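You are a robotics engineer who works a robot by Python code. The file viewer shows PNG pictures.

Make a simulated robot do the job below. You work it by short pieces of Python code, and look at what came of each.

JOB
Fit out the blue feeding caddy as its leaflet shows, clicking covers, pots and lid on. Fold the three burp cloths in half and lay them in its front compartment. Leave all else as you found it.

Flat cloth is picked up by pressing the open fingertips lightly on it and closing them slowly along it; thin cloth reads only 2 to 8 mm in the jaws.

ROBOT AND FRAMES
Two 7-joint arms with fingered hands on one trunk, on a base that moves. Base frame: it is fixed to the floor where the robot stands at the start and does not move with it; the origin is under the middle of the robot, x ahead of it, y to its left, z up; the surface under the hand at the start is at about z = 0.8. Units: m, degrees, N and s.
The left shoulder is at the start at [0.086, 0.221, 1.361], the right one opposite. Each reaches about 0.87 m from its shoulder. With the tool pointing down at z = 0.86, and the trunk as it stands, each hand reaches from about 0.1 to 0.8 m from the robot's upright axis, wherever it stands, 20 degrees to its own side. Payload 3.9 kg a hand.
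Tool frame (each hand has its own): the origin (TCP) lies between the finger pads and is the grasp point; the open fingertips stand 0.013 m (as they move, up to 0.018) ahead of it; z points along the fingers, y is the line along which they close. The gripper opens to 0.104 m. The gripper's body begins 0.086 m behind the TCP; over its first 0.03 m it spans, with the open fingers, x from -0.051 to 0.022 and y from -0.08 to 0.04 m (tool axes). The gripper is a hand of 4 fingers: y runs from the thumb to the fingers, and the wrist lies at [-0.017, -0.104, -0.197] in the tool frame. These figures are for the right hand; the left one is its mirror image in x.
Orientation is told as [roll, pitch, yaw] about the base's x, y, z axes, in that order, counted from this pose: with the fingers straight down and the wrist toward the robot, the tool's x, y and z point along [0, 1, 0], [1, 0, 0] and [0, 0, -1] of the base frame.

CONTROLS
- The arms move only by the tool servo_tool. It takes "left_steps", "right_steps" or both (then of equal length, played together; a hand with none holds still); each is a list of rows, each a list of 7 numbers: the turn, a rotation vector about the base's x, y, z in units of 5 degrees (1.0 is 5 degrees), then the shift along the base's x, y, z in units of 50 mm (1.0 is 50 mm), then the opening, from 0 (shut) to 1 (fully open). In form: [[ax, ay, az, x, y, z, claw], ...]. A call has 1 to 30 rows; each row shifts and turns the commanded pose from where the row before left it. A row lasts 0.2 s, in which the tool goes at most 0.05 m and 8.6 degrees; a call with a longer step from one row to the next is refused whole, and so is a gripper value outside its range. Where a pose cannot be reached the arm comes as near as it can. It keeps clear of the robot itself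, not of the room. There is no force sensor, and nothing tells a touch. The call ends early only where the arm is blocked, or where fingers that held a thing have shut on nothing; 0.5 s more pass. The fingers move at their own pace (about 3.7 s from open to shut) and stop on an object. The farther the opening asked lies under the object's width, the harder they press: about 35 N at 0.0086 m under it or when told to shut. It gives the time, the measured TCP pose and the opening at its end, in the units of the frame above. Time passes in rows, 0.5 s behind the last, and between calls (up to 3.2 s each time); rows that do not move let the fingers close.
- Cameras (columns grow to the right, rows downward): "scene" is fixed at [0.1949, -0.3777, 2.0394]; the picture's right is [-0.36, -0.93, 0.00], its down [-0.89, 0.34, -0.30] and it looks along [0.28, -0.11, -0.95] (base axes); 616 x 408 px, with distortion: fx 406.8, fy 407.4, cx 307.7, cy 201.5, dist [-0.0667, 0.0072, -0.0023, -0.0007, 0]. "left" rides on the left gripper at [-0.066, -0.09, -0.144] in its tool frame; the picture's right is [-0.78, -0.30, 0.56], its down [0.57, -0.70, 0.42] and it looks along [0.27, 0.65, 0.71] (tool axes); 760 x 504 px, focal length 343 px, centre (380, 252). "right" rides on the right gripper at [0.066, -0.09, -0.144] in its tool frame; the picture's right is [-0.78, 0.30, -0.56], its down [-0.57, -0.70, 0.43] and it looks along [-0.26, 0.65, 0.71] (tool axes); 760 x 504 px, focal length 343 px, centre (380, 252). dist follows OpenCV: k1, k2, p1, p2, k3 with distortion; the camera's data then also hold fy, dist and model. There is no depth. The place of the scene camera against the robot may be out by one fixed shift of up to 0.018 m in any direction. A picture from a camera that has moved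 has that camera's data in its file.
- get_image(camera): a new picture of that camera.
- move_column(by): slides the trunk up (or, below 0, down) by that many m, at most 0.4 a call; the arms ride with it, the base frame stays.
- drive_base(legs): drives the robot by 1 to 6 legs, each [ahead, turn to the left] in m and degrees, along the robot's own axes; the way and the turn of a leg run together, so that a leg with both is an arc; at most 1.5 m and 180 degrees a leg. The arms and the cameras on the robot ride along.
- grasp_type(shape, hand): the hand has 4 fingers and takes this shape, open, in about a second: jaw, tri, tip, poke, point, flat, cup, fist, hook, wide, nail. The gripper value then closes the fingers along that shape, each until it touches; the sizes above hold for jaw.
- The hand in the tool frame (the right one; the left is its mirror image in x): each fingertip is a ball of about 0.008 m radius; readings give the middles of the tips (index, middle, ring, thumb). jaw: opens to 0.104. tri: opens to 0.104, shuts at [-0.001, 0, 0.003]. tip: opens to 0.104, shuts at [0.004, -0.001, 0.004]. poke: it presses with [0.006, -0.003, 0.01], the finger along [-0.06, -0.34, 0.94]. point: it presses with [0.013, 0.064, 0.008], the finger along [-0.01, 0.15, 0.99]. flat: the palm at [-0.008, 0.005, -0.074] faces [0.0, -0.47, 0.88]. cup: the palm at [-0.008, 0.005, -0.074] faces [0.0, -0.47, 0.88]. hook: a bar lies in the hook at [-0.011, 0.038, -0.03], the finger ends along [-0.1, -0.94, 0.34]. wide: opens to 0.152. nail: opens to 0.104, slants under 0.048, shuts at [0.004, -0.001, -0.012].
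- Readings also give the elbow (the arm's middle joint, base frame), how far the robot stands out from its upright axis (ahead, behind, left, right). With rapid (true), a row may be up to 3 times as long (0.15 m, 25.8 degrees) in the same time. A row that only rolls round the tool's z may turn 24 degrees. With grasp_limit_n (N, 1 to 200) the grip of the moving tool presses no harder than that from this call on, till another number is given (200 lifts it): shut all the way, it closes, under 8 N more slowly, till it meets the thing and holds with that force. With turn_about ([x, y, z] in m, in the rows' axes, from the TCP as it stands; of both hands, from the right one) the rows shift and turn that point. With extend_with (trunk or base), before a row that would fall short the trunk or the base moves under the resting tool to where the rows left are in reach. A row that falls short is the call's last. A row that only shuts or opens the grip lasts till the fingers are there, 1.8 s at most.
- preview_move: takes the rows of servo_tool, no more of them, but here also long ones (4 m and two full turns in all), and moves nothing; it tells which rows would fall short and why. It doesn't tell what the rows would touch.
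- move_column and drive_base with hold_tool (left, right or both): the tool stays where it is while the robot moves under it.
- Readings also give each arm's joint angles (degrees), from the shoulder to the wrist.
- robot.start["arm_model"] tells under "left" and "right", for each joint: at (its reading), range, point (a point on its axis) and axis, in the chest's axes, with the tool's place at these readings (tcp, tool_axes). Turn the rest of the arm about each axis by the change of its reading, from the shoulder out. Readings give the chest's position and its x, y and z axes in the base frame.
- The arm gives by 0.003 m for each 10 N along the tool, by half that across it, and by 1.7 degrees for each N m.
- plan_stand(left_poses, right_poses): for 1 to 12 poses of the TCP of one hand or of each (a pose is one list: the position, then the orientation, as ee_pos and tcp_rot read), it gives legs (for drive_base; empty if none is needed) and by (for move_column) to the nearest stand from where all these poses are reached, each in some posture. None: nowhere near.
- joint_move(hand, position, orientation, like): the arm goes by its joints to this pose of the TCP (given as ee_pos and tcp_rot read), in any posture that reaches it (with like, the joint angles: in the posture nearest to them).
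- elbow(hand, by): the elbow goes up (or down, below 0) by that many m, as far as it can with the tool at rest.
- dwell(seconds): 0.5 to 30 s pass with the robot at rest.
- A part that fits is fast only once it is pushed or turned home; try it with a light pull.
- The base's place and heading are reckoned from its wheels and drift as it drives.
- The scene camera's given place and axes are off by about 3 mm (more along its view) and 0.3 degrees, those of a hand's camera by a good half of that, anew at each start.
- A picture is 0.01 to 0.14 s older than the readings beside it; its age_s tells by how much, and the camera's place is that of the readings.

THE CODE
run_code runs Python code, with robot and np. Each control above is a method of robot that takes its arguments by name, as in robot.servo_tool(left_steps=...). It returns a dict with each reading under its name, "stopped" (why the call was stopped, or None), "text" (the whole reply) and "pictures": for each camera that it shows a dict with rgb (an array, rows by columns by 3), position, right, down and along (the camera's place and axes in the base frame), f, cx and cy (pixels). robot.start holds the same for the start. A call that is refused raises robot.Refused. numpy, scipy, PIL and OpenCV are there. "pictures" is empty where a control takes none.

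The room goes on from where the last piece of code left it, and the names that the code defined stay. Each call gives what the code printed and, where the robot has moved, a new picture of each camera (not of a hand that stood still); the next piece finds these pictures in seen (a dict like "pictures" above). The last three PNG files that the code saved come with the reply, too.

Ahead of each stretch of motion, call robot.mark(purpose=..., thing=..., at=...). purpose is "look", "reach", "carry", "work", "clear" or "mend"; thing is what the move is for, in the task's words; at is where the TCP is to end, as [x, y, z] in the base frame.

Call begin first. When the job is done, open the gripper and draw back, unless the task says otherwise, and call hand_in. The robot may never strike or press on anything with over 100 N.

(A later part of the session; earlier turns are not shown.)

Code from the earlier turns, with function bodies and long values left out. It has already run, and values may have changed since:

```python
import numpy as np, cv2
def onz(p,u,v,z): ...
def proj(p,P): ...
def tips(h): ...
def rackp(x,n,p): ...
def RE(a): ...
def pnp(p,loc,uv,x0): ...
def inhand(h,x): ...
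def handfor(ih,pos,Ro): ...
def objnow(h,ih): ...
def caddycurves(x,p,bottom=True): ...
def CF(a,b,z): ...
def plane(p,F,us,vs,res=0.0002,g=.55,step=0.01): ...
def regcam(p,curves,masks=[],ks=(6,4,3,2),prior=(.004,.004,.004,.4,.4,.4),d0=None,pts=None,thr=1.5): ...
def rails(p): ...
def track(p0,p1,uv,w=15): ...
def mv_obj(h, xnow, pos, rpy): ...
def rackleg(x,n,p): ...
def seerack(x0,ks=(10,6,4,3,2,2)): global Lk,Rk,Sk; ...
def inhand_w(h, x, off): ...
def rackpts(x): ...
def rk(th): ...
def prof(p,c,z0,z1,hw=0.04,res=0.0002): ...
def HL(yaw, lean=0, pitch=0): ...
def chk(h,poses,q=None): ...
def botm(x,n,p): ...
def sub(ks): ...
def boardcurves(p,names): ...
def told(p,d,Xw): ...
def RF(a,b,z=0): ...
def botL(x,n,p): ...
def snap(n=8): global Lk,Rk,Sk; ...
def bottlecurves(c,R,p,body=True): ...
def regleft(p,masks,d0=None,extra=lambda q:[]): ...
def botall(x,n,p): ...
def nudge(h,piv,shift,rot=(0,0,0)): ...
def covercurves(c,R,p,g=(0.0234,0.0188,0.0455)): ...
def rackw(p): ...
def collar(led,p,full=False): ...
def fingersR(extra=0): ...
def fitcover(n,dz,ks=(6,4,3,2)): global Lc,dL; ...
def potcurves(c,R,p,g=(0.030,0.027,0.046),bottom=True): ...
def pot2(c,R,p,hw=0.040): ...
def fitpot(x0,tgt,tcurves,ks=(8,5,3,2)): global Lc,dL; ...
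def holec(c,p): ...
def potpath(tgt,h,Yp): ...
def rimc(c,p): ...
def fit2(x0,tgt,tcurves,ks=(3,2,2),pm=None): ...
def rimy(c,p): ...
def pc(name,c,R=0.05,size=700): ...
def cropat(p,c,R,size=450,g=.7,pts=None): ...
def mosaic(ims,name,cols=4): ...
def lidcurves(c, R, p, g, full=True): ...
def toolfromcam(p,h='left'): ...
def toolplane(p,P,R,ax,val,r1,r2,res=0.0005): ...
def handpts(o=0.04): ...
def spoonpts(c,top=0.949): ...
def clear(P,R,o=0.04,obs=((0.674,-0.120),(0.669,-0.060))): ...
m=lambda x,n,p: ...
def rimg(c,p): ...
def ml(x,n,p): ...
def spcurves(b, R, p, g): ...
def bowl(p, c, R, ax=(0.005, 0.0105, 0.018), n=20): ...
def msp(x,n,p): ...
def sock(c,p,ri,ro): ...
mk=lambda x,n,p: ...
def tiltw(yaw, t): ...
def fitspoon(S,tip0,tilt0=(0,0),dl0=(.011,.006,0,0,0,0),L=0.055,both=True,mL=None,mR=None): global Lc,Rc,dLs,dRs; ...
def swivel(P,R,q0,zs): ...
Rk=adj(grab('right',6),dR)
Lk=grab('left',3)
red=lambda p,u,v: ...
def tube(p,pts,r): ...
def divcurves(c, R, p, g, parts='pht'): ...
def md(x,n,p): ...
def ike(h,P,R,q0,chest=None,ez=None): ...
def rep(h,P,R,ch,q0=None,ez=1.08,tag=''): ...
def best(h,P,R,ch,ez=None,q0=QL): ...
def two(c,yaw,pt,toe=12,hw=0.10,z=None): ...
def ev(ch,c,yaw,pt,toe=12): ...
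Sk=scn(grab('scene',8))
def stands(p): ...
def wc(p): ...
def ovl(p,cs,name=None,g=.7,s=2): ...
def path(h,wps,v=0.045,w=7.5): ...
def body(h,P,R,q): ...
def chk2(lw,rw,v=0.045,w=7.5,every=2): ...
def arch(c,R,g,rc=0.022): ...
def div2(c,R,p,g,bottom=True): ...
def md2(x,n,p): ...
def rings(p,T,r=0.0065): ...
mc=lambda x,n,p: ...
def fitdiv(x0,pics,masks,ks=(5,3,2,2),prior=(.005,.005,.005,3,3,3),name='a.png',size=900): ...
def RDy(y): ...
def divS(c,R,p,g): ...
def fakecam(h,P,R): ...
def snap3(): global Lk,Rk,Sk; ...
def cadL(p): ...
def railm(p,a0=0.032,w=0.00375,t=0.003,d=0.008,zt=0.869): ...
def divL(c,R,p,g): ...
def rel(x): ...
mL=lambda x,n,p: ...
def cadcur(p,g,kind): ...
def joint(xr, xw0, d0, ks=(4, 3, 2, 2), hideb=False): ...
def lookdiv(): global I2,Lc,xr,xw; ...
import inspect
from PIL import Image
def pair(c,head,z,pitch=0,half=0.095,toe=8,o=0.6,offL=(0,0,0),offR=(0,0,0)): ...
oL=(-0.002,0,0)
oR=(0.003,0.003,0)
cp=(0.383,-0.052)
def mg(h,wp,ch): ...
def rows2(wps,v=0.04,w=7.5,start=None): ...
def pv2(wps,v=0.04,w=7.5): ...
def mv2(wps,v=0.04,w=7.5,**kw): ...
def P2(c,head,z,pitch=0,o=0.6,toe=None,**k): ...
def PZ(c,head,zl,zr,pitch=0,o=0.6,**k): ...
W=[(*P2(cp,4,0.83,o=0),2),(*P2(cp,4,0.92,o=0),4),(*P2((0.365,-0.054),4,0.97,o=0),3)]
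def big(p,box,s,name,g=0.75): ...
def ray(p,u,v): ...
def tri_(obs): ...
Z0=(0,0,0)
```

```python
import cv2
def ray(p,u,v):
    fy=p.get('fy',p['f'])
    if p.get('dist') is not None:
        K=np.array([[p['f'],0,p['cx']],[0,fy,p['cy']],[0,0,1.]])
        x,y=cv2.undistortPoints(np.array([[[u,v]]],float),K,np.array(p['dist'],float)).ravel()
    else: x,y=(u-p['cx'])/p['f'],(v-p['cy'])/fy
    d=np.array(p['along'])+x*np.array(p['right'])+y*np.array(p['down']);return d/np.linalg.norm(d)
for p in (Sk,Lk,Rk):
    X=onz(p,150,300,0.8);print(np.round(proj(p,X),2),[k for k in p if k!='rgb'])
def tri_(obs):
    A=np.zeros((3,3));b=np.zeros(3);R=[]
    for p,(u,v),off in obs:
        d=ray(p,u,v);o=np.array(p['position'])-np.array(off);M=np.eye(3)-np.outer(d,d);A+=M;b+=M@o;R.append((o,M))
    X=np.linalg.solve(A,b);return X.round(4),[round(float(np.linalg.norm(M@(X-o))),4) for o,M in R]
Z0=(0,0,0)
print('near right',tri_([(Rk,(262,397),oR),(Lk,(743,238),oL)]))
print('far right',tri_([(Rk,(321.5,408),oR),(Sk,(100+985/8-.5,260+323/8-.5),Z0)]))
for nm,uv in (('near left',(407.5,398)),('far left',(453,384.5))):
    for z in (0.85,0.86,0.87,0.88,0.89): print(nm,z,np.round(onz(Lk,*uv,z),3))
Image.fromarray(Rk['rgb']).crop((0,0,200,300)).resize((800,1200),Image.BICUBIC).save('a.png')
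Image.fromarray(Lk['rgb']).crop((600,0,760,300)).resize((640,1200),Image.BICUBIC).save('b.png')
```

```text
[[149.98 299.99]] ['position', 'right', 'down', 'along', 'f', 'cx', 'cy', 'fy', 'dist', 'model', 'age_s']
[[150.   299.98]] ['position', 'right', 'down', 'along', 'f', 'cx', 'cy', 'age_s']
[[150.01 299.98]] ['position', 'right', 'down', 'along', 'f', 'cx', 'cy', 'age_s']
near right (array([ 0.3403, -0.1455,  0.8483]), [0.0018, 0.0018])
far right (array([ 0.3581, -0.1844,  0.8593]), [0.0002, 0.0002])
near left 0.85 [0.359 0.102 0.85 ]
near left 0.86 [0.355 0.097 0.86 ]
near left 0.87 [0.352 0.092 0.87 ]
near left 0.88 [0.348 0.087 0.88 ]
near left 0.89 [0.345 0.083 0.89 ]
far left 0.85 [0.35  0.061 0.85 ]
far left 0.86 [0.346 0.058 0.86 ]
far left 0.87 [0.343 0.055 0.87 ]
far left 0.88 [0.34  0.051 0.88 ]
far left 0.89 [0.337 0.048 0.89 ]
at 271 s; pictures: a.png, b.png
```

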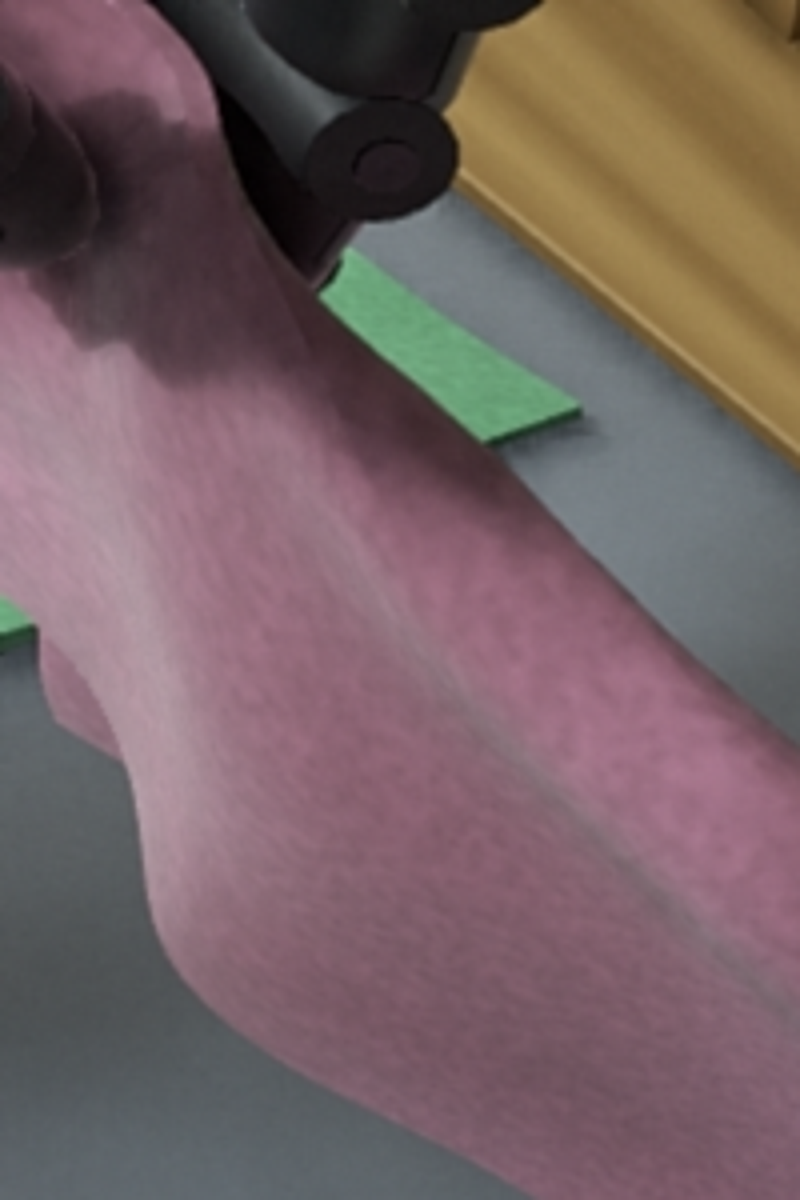

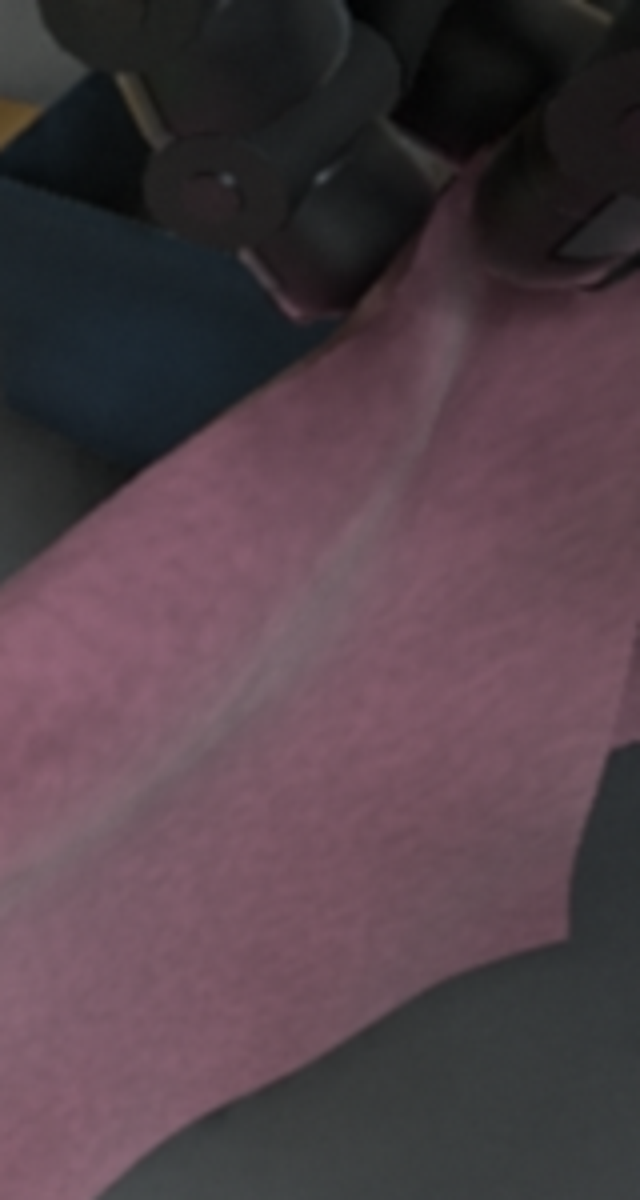

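```python
print(np.round(handpts(0.004)[0][:12],4))
def tocad(X):
    X=np.atleast_2d(X);c,s=np.cos(np.radians(3.0)),np.sin(np.radians(3.0));d=X[:,:2]-[0.4045,-0.3505]
    return np.c_[c*d[:,0]+s*d[:,1],-s*d[:,0]+c*d[:,1],X[:,2]]
print(tocad(CF(0.1,0.05,0.9)))
def boxd(Q,lo,hi): return np.linalg.norm(np.maximum(0,np.maximum(np.array(lo)-Q,Q-np.array(hi))),axis=1)
OB={'div':([0.029,-0.1445,0.8],[0.035,0.1445,0.885]),'postL':([0.026,0.054,0.88],[0.038,0.066,1.003]),'postR':([0.026,-0.066,0.88],[0.038,-0.054,1.003]),'front':([-0.136,-0.148,0.8],[-0.1325,0.148,0.872]),'wL':([-0.136,0.1445,0.8],[0.136,0.148,0.872]),'wR':([-0.136,-0.148,0.8],[0.136,-0.1445,0.872]),'bottles':([0.054,0.0,0.8],[0.11,0.135,0.945]),'spoons':([0.05,-0.135,0.8],[0.12,-0.10,0.982]),'pots':([0.054,-0.08,0.8],[0.11,-0.02,0.963])}
def clear(wp):
    out=[]
    for h,(P,R,o),off in (('left',wp[0],oL),('right',wp[1],oR)):
        pts,rad=handpts(max(o*0.104,0.004));pts=pts.copy()
        # add mid-links
        mids=[(pts[i]+pts[i+1])/2 for i in (0,1,3,4,6,7,9,10)];mr=[(rad[i]+rad[i+1])/2 for i in (0,1,3,4,6,7,9,10)]
        pts=np.r_[pts,mids];rad=np.r_[rad,mr]
        if h=='right': pts[:,0]*=-1
        Q=tocad(P-np.array(off)+pts@R.T)
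        d={k:(boxd(Q,*b)-rad).min() for k,b in OB.items()}
        ks=sorted(d,key=d.get)[:3];out.append(h[0]+': '+' '.join('%s %.0f'%(k,1000*d[k]) for k in ks))
    return ' | '.join(out)
def PC(a,z,pitch=0,o=0,b=-0.002,**k): return P2(CF(a,b,0)[:2],3,z,pitch,o,**k)
Wc=[P2((0.345,-0.07),4,1.005,0,0),PC(-0.07,1.005,0),PC(-0.07,0.955,0),PC(-0.105,0.925,4),PC(-0.095,0.912,6),PC(-0.07,0.897,8),PC(-0.047,0.875,8),PC(-0.033,0.853,8),PC(-0.028,0.842,8),PC(-0.034,0.842,8,0.28),PC(-0.034,0.90,8,0.28)]
for w in Wc: print(clear(w))
pv2(Wc[:9])
chk2([w[0] for w in Wc[:9]],[w[1] for w in Wc[:9]],every=2)
```

```text
[[-0.012   0.035  -0.075 ]
 [-0.011   0.034  -0.03  ]
 [-0.009   0.01    0.004 ]
 [ 0.012   0.037  -0.075 ]
 [ 0.012   0.034  -0.028 ]
 [ 0.011   0.01    0.004 ]
 [ 0.039   0.033  -0.075 ]
 [ 0.034   0.014  -0.033 ]
 [ 0.031  -0.011  -0.042 ]
 [ 0.001  -0.01    0.003 ]
 [ 0.     -0.0335 -0.04  ]
 [ 0.     -0.04   -0.075 ]]
[[0.1  0.05 0.9 ]]
l: bottles 245 wL 247 div 253 | r: postL 99 bottles 103 wL 125
l: postL 61 bottles 114 wL 127 | r: postR 62 spoons 88 pots 105
l: postL 53 wL 81 bottles 86 | r: postR 53 spoons 74 wR 79
l: front 46 wL 56 postL 81 | r: front 46 wR 53 postR 81
l: front 39 wL 46 postL 68 | r: front 39 wR 43 postR 69
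l: wL 38 postL 41 front 49 | r: wR 34 postR 42 front 49
l: postL 19 wL 28 div 29 | r: postR 21 wR 26 div 29
l: postL 7 div 12 wL 12 | r: wR 9 postR 10 div 12
l: div 3 postL 4 wL 9 | r: div 3 wR 5 postR 7
l: div 5 postL 8 wL 9 | r: div 5 wR 5 postR 11
l: postL 8 div 27 bottles 30 | r: postR 11 spoons 24 div 27
19 rows
every row is in reach
left fingertips at the last pose, as now bent (base frame): [[0.379, -0.267, 0.838], [0.378, -0.248, 0.84], [0.375, -0.228, 0.907], [0.362, -0.258, 0.844]]
right fingertips at the last pose, as now bent (base frame): [[0.394, -0.436, 0.836], [0.395, -0.455, 0.837], [0.393, -0.475, 0.905], [0.38, -0.446, 0.842]]
0 L [0.34 0.02 1.  ] e0.000 m 9 sh0.233 | R [ 0.35 -0.16  1.  ] e0.000 m19 sh0.233 | gap 0.022
2 L [ 0.33 -0.06  1.  ] e0.000 m 8 sh0.242 | R [ 0.35 -0.24  1.  ] e0.000 m20 sh0.244 | gap 0.022
4 L [ 0.33 -0.14  1.  ] e0.000 m 9 sh0.250 | R [ 0.35 -0.33  1.  ] e0.000 m24 sh0.256 | gap 0.022
6 L [ 0.33 -0.22  1.  ] e0.000 m 9 sh0.259 | R [ 0.34 -0.41  1.  ] e0.000 m33 sh0.267 | gap 0.022
8 L [ 0.33 -0.26  0.98] e0.000 m 4 sh0.266 | R [ 0.34 -0.45  0.98] e0.000 m40 sh0.277 | gap 0.022
10 L [ 0.31 -0.26  0.94] e0.000 m 4 sh0.284 | R [ 0.33 -0.45  0.94] e0.000 m41 sh0.294 | gap 0.022
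12 L [ 0.3  -0.26  0.91] e0.000 m 3 sh0.283 | R [ 0.32 -0.45  0.91] e0.000 m44 sh0.294 | gap 0.022
14 L [ 0.35 -0.26  0.88] e0.000 m 3 sh0.246 | R [ 0.37 -0.45  0.88] e0.000 m52 sh0.253 | gap 0.022
16 L [ 0.37 -0.26  0.84] e0.000 m 1 sh0.248 | R [ 0.38 -0.45  0.84] e0.000 m56 sh0.251 | gap 0.022
[ 50. -22. -52.  37.   1. -71.  78.] [ 23.  44. -21.  77.  54. -59. -10.]
at 271 s; pictures: scene
```

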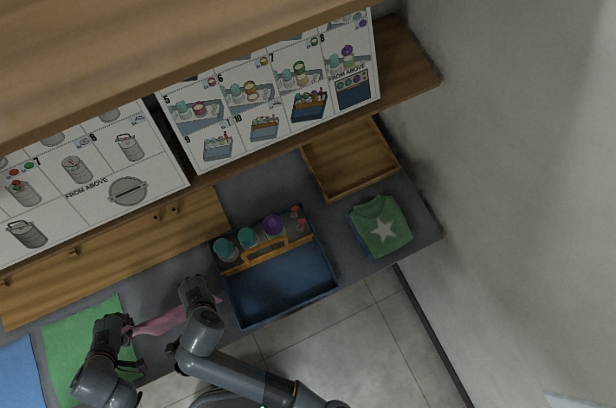

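```python
robot.mark(purpose='carry',thing='pink burp cloth',at=list(map(float,PC(-0.105,0.925,4)[1][0])))
W=[(*P2((0.35,-0.066),4,1.003,0,0),2),(*PC(-0.07,1.005,0,b=0.03),8),(*PC(-0.07,0.998,0),2),(*PC(-0.072,0.955,0),3),(*PC(-0.105,0.927,4),3)]
r=mv2(W)
```

```text
left pos [ 0.2923 -0.2635  0.9289] rot [-0.4, 4.3, -2.1] open 0.0038 err [-0.5 -0.4  1.9] angerr [-0.   0.3 -0.1] 
   q [68.3, -2.1, -82.3, 76.5, 33.6, -89.6, 105.2] elb [0.2129, 0.1079, 1.1609]
right pos [ 0.3081 -0.4501  0.9265] rot [0.4, 4.0, 8.0] open 0.0044 err [ 0.4 -0.2 -0.5] angerr [ 0.  0. -0.] 
   q [3.9, 57.8, -7.9, 104.6, 59.9, -61.9, -2.7] elb [-0.127, -0.4259, 1.1191]
  stopped None t 275.1 chest [-0.1416, 0.0519, 1.2741] base [-0.1434, 0.0518, -12.0]
at 275 s; pictures: scene, right, left
```

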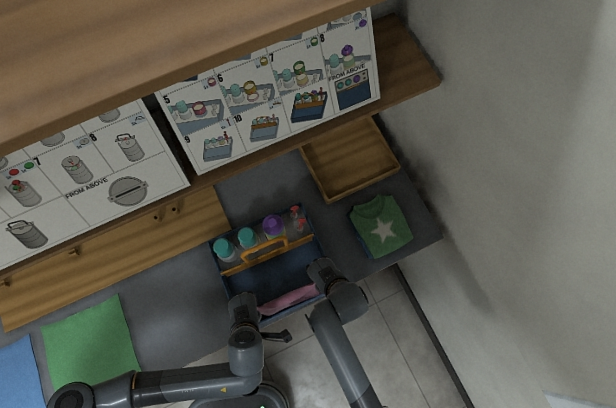

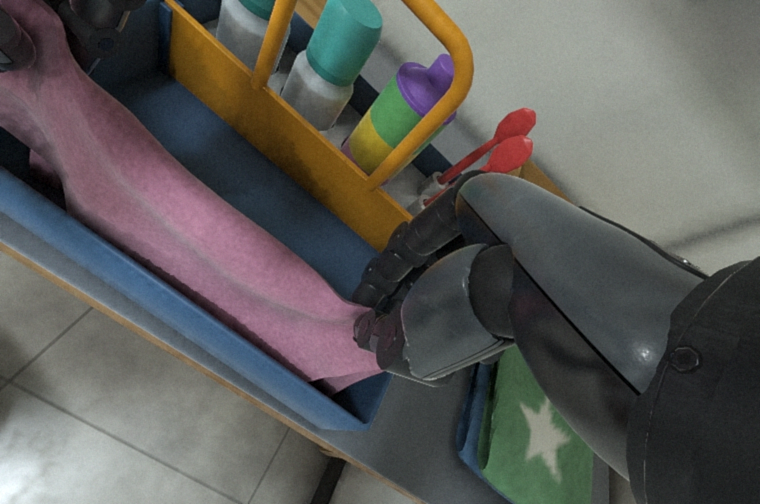

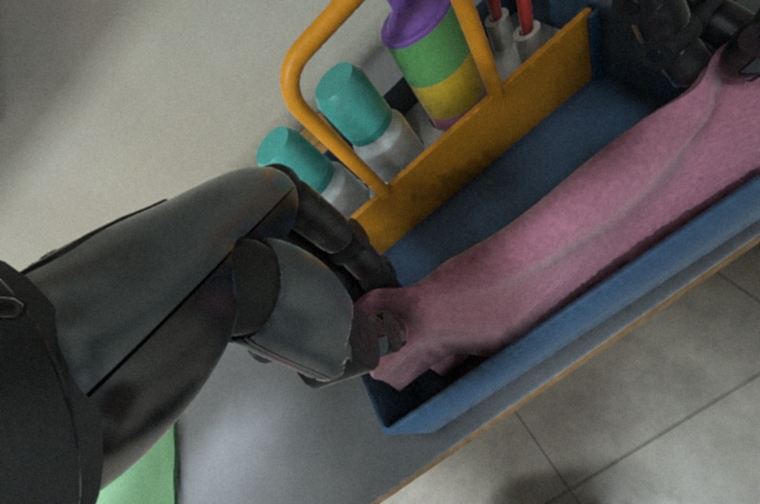

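```python
snap3()
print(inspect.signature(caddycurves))
def cadlines():
    L=[]
    z=0.872
    for (a0,b0),(a1,b1) in [((-0.1325,-0.1445),(-0.1325,0.1445)),((-0.1325,0.1445),(0.1325,0.1445)),((-0.1325,-0.1445),(0.1325,-0.1445))]:
        L.append(np.linspace(CF(a0,b0,z),CF(a1,b1,z),40))
    L.append(np.linspace(CF(0.029,-0.14,0.807),CF(0.029,0.14,0.807),40))
    L.append(np.linspace(CF(0.029,-0.14,0.88),CF(0.029,0.14,0.88),40))
    for b in(-0.06,0.06): L.append(np.linspace(CF(0.032,b,0.88),CF(0.032,b,0.98),20))
    return L
def drw(p,off,name,extra=[],g=0.7,s=2):
    im=cv2.resize((255*(p['rgb']/255.)**g).astype(np.uint8),None,fx=s,fy=s,interpolation=cv2.INTER_CUBIC)
    for c in cadlines()+extra:
        for u,v in proj(p,np.array(c)+np.array(off)):
            if abs(u)<3000 and abs(v)<3000: cv2.circle(im,(int(round((u+.5)*s)),int(round((v+.5)*s))),1,(0,255,0),-1)
    Image.fromarray(im).save(name)
drw(Lk,oL,'a.png');drw(Rk,oR,'b.png')
```

```text
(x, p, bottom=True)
at 276 s; pictures: a.png, b.png
```

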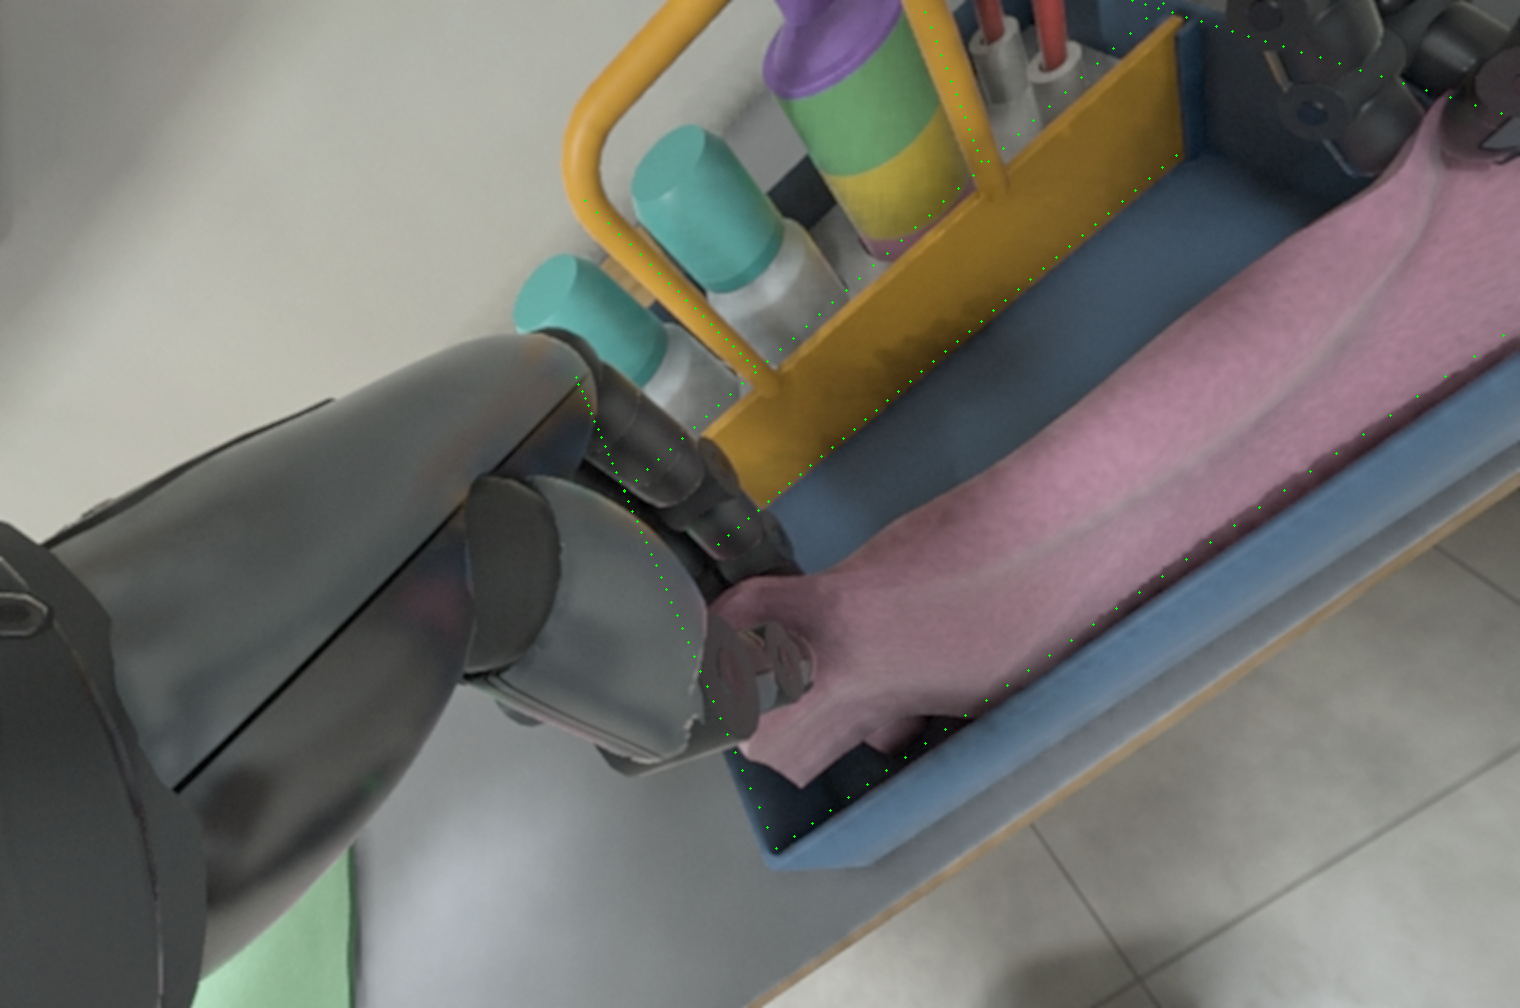

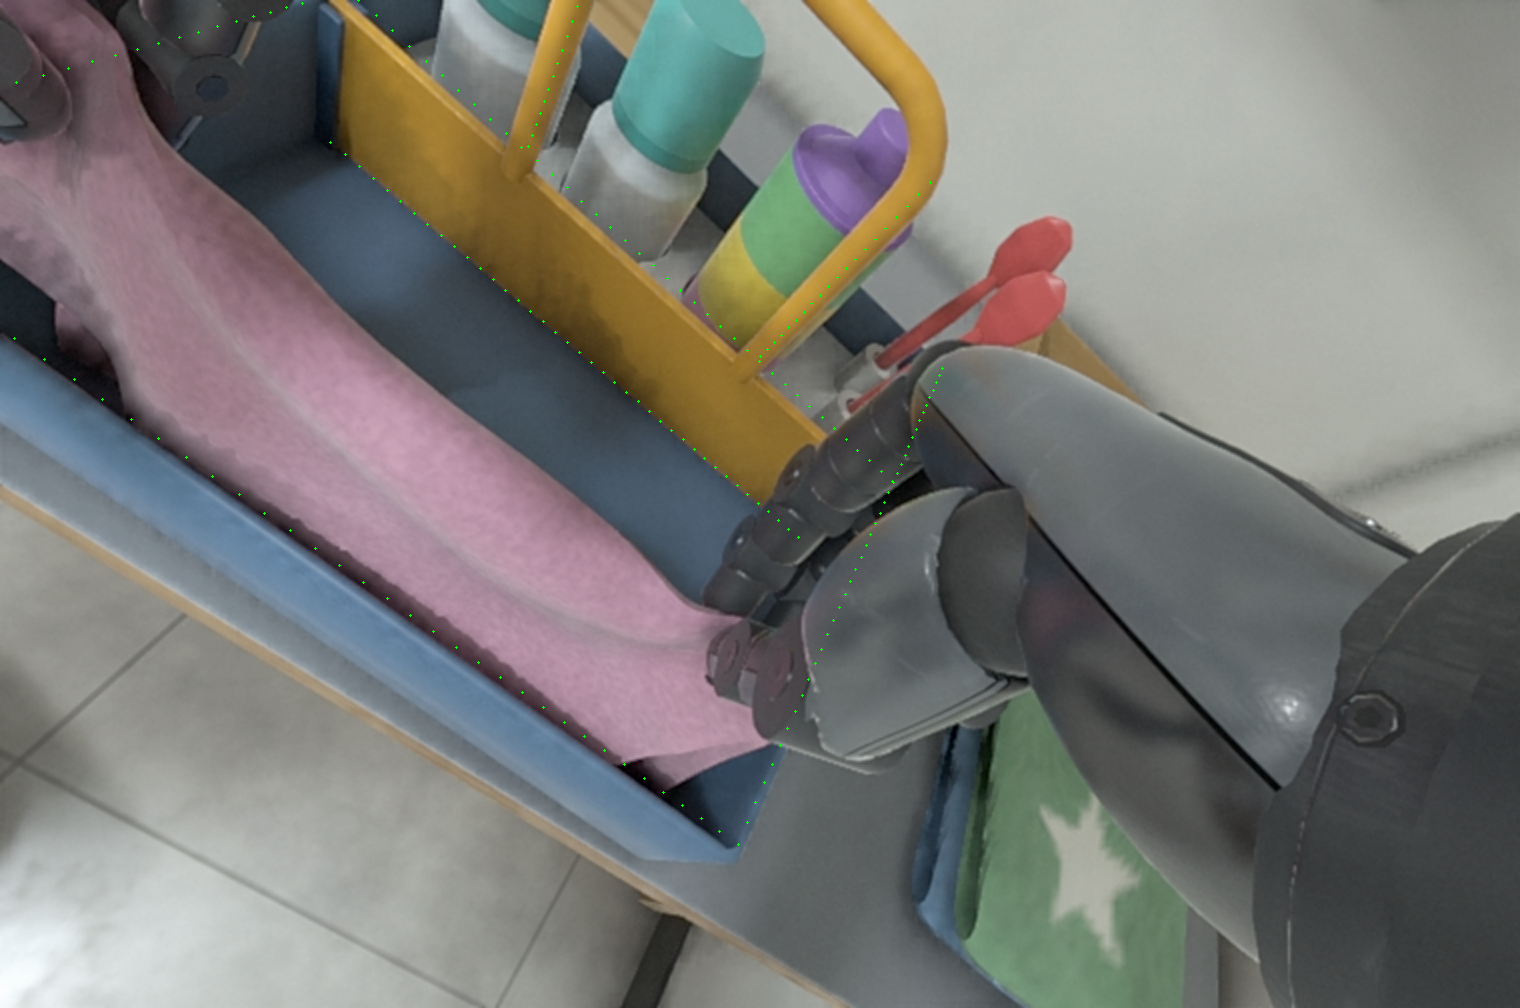

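```python
OB['div']=([0.029,-0.1445,0.8],[0.035,0.1445,0.875])
print(clear(PC(-0.028,0.845,8)))
robot.mark(purpose='carry',thing='pink burp cloth',at=list(map(float,PC(-0.028,0.845,8)[1][0])))
W=[(*PC(-0.102,0.914,5),1),(*PC(-0.09,0.905,6),1),(*PC(-0.07,0.894,8),2),(*PC(-0.047,0.874,8),2),(*PC(-0.034,0.855,8),2),(*PC(-0.029,0.845,8),1)]
r=mv2(W)
snap3()
big(Sk,(200,220,360,350),8,'c.png')
```

```text
l: postL 4 div 8 wL 9 | r: wR 5 postR 7 div 8
left pos [ 0.3683 -0.2594  0.8473] rot [-0.6, 7.9, -2.2] open 0.0038 err [-0.4 -0.3  2.3] angerr [ 0.1 -0.1 -0.2] 
   q [74.9, -6.8, -97.2, 52.1, 51.4, -65.5, 101.0] elb [0.2039, 0.081, 1.1789]
right pos [ 0.3843 -0.4452  0.8444] rot [0.8, 7.8, 8.0] open 0.0034 err [ 0.7  0.7 -0.6] angerr [ 0.1 -0.2 -0.1] 
   q [22.9, 46.0, -22.6, 78.0, 55.6, -58.1, -8.5] elb [-0.0298, -0.395, 1.095]
  stopped None t 278.2 chest [-0.1413, 0.0521, 1.2733] base [-0.1434, 0.0518, -12.0]
at 278 s; pictures: scene, right, left, c.png
```

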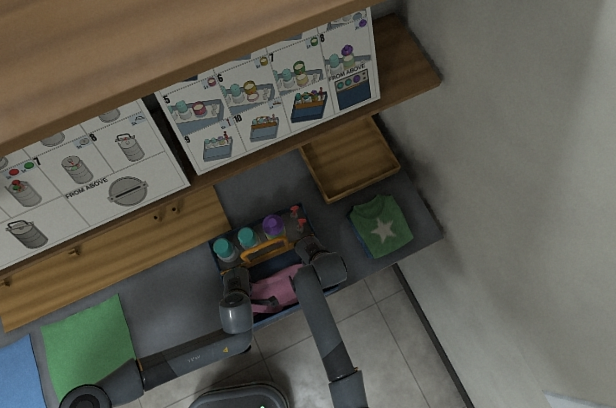

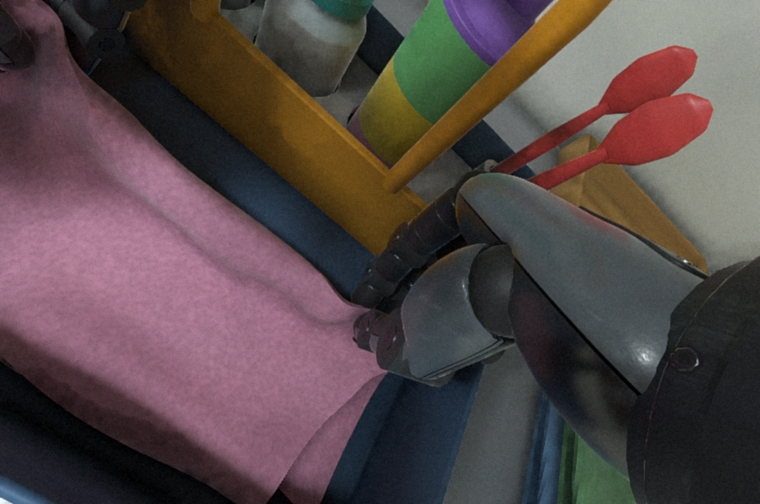

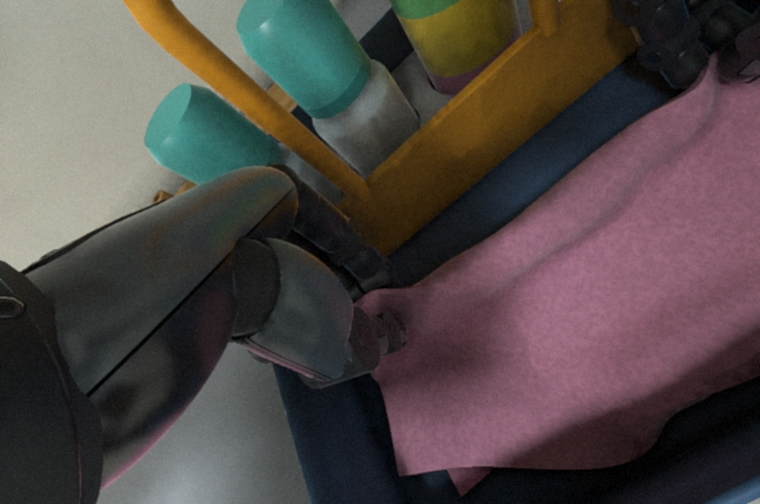

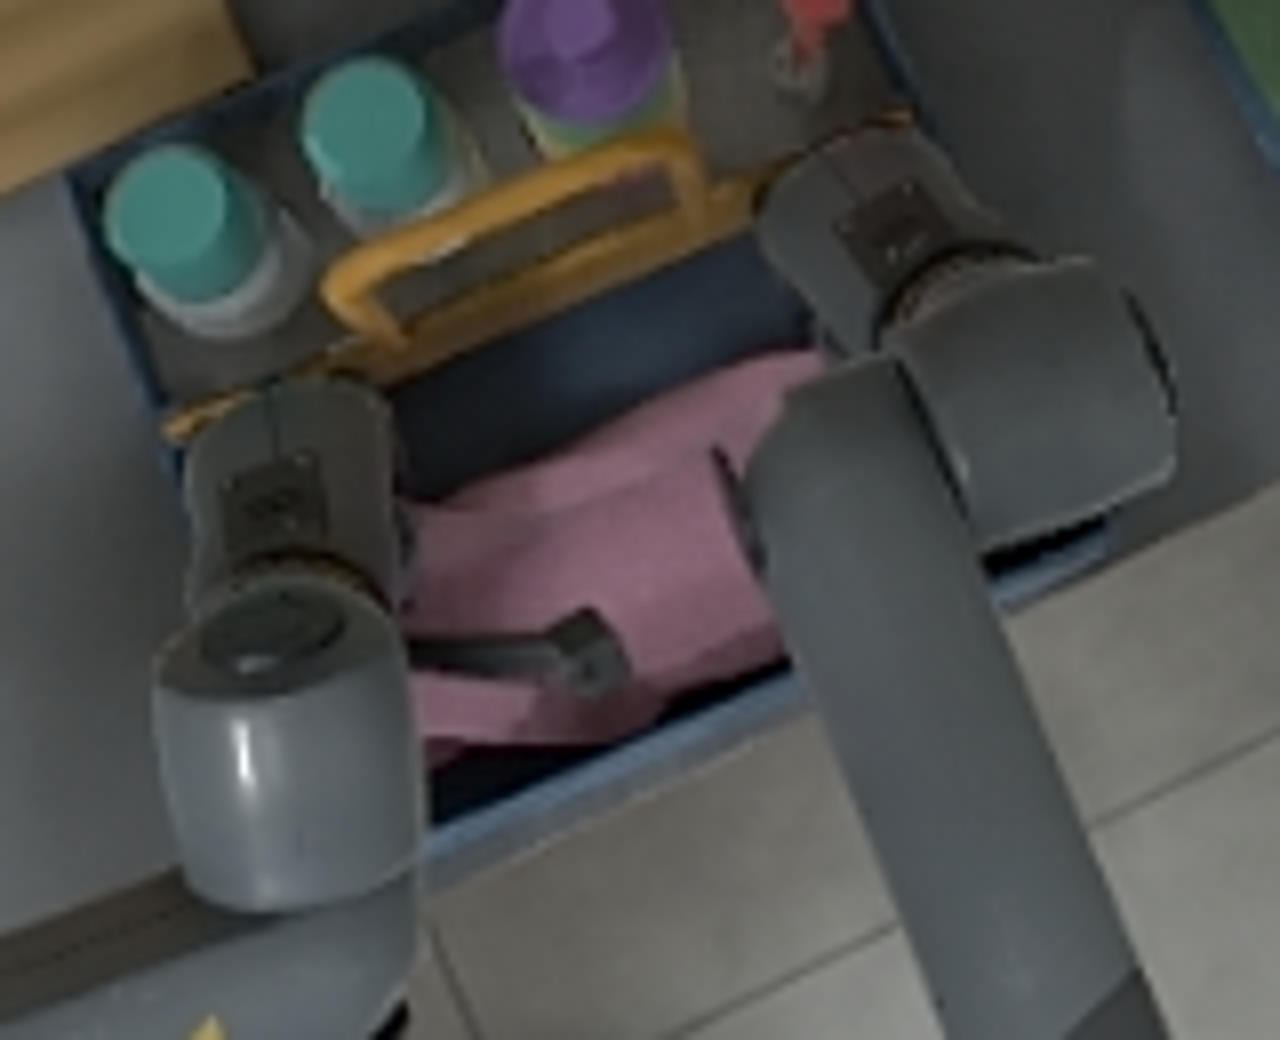

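```python
def orthoc(p,z,off=(0,0,0),a0=-0.15,a1=0.05,b0=-0.16,b1=0.16,res=0.0004,g=0.55,name=None):
    A=np.arange(a1,a0,-res);B=np.arange(b1,b0,-res);bb,aa=np.meshgrid(B,A)
    c,s=np.cos(np.radians(3.0)),np.sin(np.radians(3.0))
    X=np.stack([0.4045+c*aa-s*bb+off[0],-0.3505+s*aa+c*bb+off[1],np.full_like(aa,z+off[2])],-1)
    uv=np.array(proj(p,X.reshape(-1,3))).reshape(*aa.shape,2).astype(np.float32)
    im=cv2.remap((255*(p['rgb']/255.)**g).astype(np.uint8),uv[...,0],uv[...,1],cv2.INTER_CUBIC)
    im=np.ascontiguousarray(im)
    for a in np.arange(-0.14,0.05,0.02):
        for b in np.arange(-0.14,0.15,0.02):
            cv2.circle(im,(int((b1-b)/res),int((a1-a)/res)),1,(255,255,0),-1)
        cv2.putText(im,'%.2f'%a,(0,int((a1-a)/res)+4),0,0.4,(255,255,0),1)
    for b in np.arange(-0.12,0.15,0.04): cv2.putText(im,'%.2f'%b,(int((b1-b)/res)-15,12),0,0.4,(255,255,0),1)
    if name: Image.fromarray(im).save(name)
    return im
Image.fromarray(np.hstack([orthoc(Lk,0.815,oL),orthoc(Rk,0.815,oR)])).save('a.png')
```

```text
at 278 s; pictures: a.png
```

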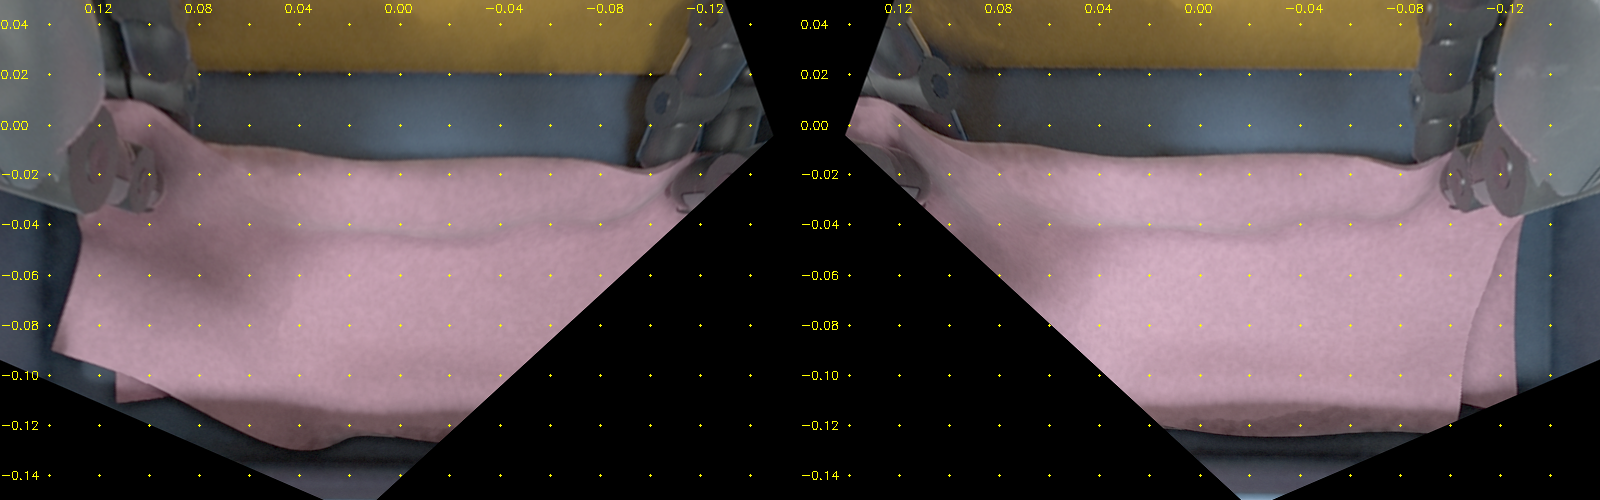

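```python
robot.mark(purpose='clear',thing='pink burp cloth',at=list(map(float,PC(-0.036,0.885,4)[1][0])))
W=[(*PC(-0.031,0.842,8,0.1),2),(*PC(-0.035,0.842,8,0.28),4),(*PC(-0.035,0.846,8,0.3),1),(*PC(-0.036,0.885,4,0.3),3)]
for w in W: print(clear(w))
r=mv2(W)
snap3()
Image.fromarray(np.hstack([orthoc(Lk,0.815,oL),orthoc(Rk,0.815,oR)])).save('a.png')
```

```text
l: postL 6 div 9 wL 9 | r: wR 5 div 9 postR 9
l: div 7 wL 9 postL 9 | r: wR 5 div 7 postR 11
l: div 6 postL 9 wL 9 | r: wR 5 div 6 postR 11
l: postL 12 div 27 bottles 34 | r: postR 14 div 27 spoons 30
left pos [ 0.3617 -0.2592  0.8875] rot [-0.3, 4.1, -2.1] open 0.0315 err [0.  0.3 2.5] angerr [ 0.1  0.1 -0.1] 
   q [77.7, -2.2, -95.1, 63.0, 47.4, -72.1, 105.6] elb [0.222, 0.0931, 1.196]
right pos [ 0.3778 -0.4459  0.8851] rot [0.4, 4.1, 7.9] open 0.0281 err [1.2 0.4 0.1] angerr [ 0.   0.1 -0.1] 
   q [18.7, 49.6, -18.4, 87.0, 56.2, -58.9, -6.1] elb [-0.054, -0.407, 1.101]
  stopped None t 280.6 chest [-0.1417, 0.0524, 1.2734] base [-0.1434, 0.0518, -12.0]
at 281 s; pictures: scene, right, left, a.png
```

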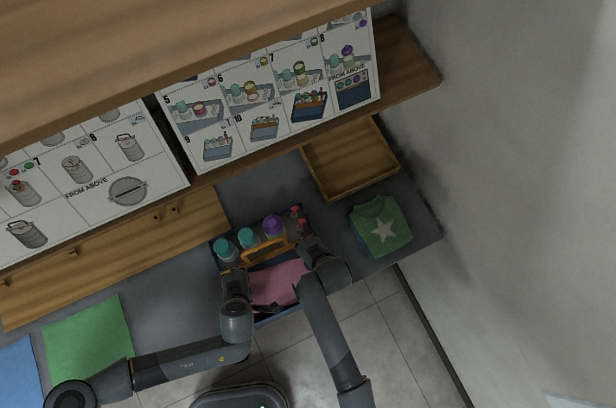

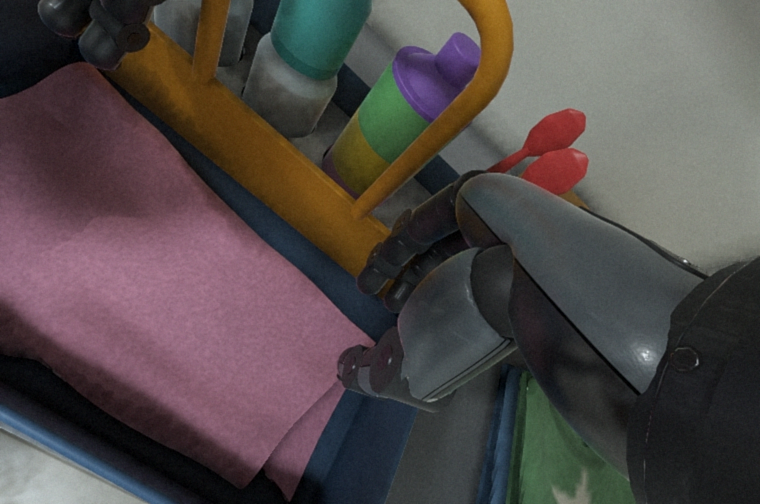

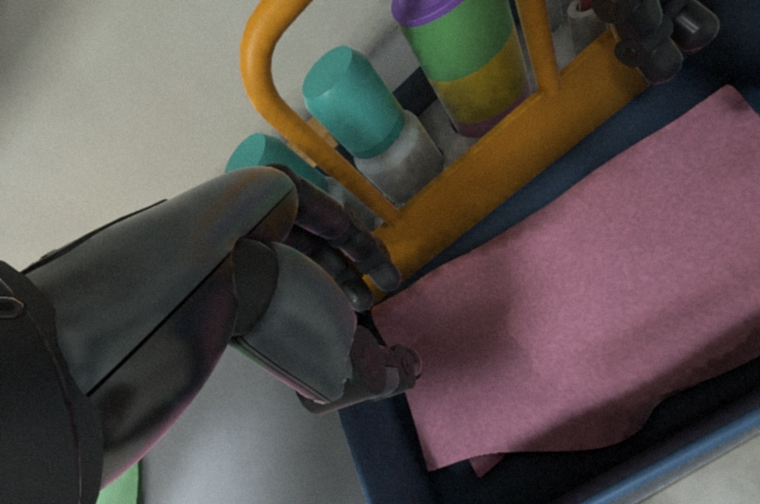

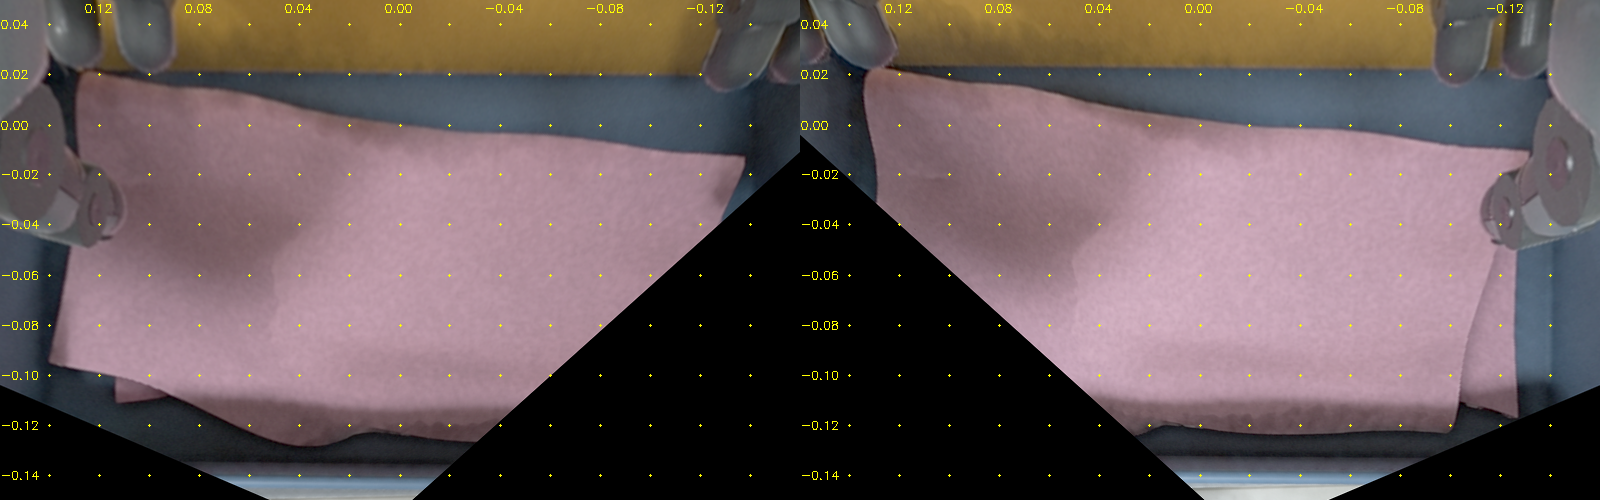

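```python
def HP(h,a,b,z,pitch=0,o=0,toe=5):
    l,r_=pair((0,0),3,0,pitch,toe=toe)
    return (np.array(CF(a,b,z))+np.array(oL if h=='left' else oR),(l if h=='left' else r_)[1],o)
W=[(HP('left',-0.058,0.093,0.85,6,0.05),HP('right',-0.066,-0.077,0.85,6,0.05),4),(HP('left',-0.066,0.093,0.832,6),HP('right',-0.08,-0.072,0.834,6),2),(HP('left',-0.066,0.093,0.824,6),HP('right',-0.08,-0.072,0.8265,6),2)]
for w in W+[(HP('left',-0.08,0.071,0.824,6),HP('right',-0.076,-0.094,0.8265,6))]: print(clear(w))
chk2([w[0] for w in W],[w[1] for w in W],every=2)
pv2(W)
```

```text
l: wL 11 postL 32 front 36 | r: wR 26 front 29 postR 38
l: wL 9 front 24 postL 40 | r: front 10 wR 29 postR 50
l: wL 6 front 22 postL 40 | r: front 9 wR 28 postR 50
l: front 9 wL 28 postL 50 | r: wR 6 front 13 postR 50
0 L [ 0.34 -0.26  0.85] e0.000 m18 sh0.263 | R [ 0.36 -0.44  0.87] e0.000 m55 sh0.274 | gap 0.014
2 L [ 0.33 -0.26  0.82] e0.000 m15 sh0.279 | R [ 0.33 -0.42  0.83] e0.000 m51 sh0.313 | gap -0.002
3 L [ 0.33 -0.26  0.82] e0.000 m15 sh0.279 | R [ 0.33 -0.42  0.83] e0.000 m52 sh0.316 | gap -0.003
[  72.   -8. -100.   55.   46.  -67.  108.] [ 10.  48. -20.  92.  52. -54.  -4.]
8 rows
every row is in reach
left fingertips at the last pose, as now bent (base frame): [[0.355, -0.271, 0.82], [0.354, -0.251, 0.82], [0.331, -0.231, 0.88], [0.307, -0.26, 0.826]]
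right fingertips at the last pose, as now bent (base frame): [[0.353, -0.411, 0.82], [0.357, -0.431, 0.819], [0.335, -0.454, 0.88], [0.308, -0.427, 0.825]]
at 281 s; pictures: scene
```

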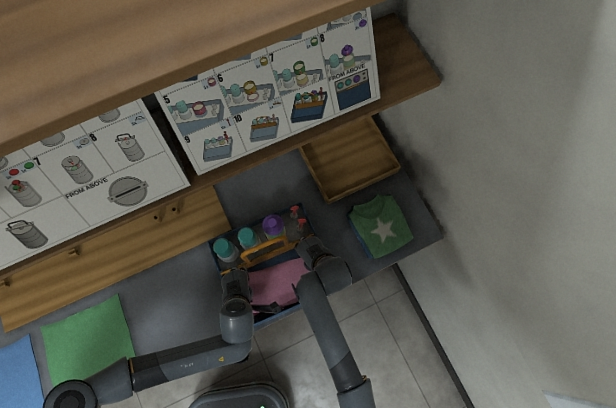

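```python
T=12
W=[(HP('left',-0.056,0.093,0.855,6,0.05,T-3),HP('right',-0.064,-0.079,0.855,6,0.05,T-3),4),(HP('left',-0.066,0.093,0.832,6,0,T),HP('right',-0.079,-0.072,0.834,6,0,T),2),(HP('left',-0.066,0.093,0.824,6,0,T),HP('right',-0.079,-0.072,0.8265,6,0,T),2)]
for w in W+[(HP('left',-0.08,0.071,0.824,6,0,T),HP('right',-0.076,-0.094,0.8265,6,0,T))]: print(clear(w))
chk2([w[0] for w in W],[w[1] for w in W],every=2)
robot.mark(purpose='work',thing='pink burp cloth (square its top half)',at=list(map(float,W[-1][1][0])))
r=mv2(W,grasp_limit_n=8)
snap3()
Image.fromarray(np.hstack([orthoc(Lk,0.815,oL),orthoc(Rk,0.815,oR)])).save('a.png')
print(tips('left'),tips('right'))
```

```text
l: wL 14 postL 31 div 36 | r: wR 27 front 33 postR 36
l: wL 10 front 24 postL 41 | r: front 12 wR 31 postR 48
l: wL 10 front 23 div 39 | r: front 11 wR 31 postR 48
l: front 10 wL 32 postL 48 | r: wR 9 front 14 div 49
0 L [ 0.34 -0.26  0.85] e0.000 m20 sh0.255 | R [ 0.35 -0.43  0.85] e0.000 m54 sh0.284 | gap 0.017
2 L [ 0.33 -0.26  0.82] e0.000 m18 sh0.267 | R [ 0.33 -0.42  0.83] e0.000 m55 sh0.308 | gap 0.021
[  72.   -5. -101.   60.   44.  -63.  104.] [ 12.  49. -20.  89.  59. -55. -14.]
left pos [ 0.3314 -0.2611  0.8268] rot [-1.0, 6.1, -9.3] open 0.0 err [-0.3 -0.   2.8] angerr [ 0.3  0.2 -0.3] 
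   q [72.3, -4.8, -100.5, 60.0, 44.4, -63.7, 103.8] elb [0.2079, 0.0931, 1.1689]
right pos [ 0.3336 -0.4232  0.8273] rot [1.1, 5.8, 14.9] open 0.0 err [1.2 0.3 0.8] angerr [-0.1 -0.1 -0.1] 
   q [11.6, 49.1, -19.9, 89.3, 58.5, -55.1, -13.8] elb [-0.084, -0.402, 1.088]
  stopped None t 282.7 chest [-0.1418, 0.0526, 1.2746] base [-0.1434, 0.0518, -12.0]
[[ 0.3337 -0.2685  0.8227]
 [ 0.3351 -0.251   0.824 ]
 [ 0.3353 -0.2304  0.8821]
 [ 0.3242 -0.2599  0.8255]] [[ 0.3346 -0.4155  0.8232]
 [ 0.3374 -0.4335  0.8219]
 [ 0.3403 -0.4536  0.8799]
 [ 0.3271 -0.4259  0.8237]]
at 283 s; pictures: scene, right, left, a.png
```

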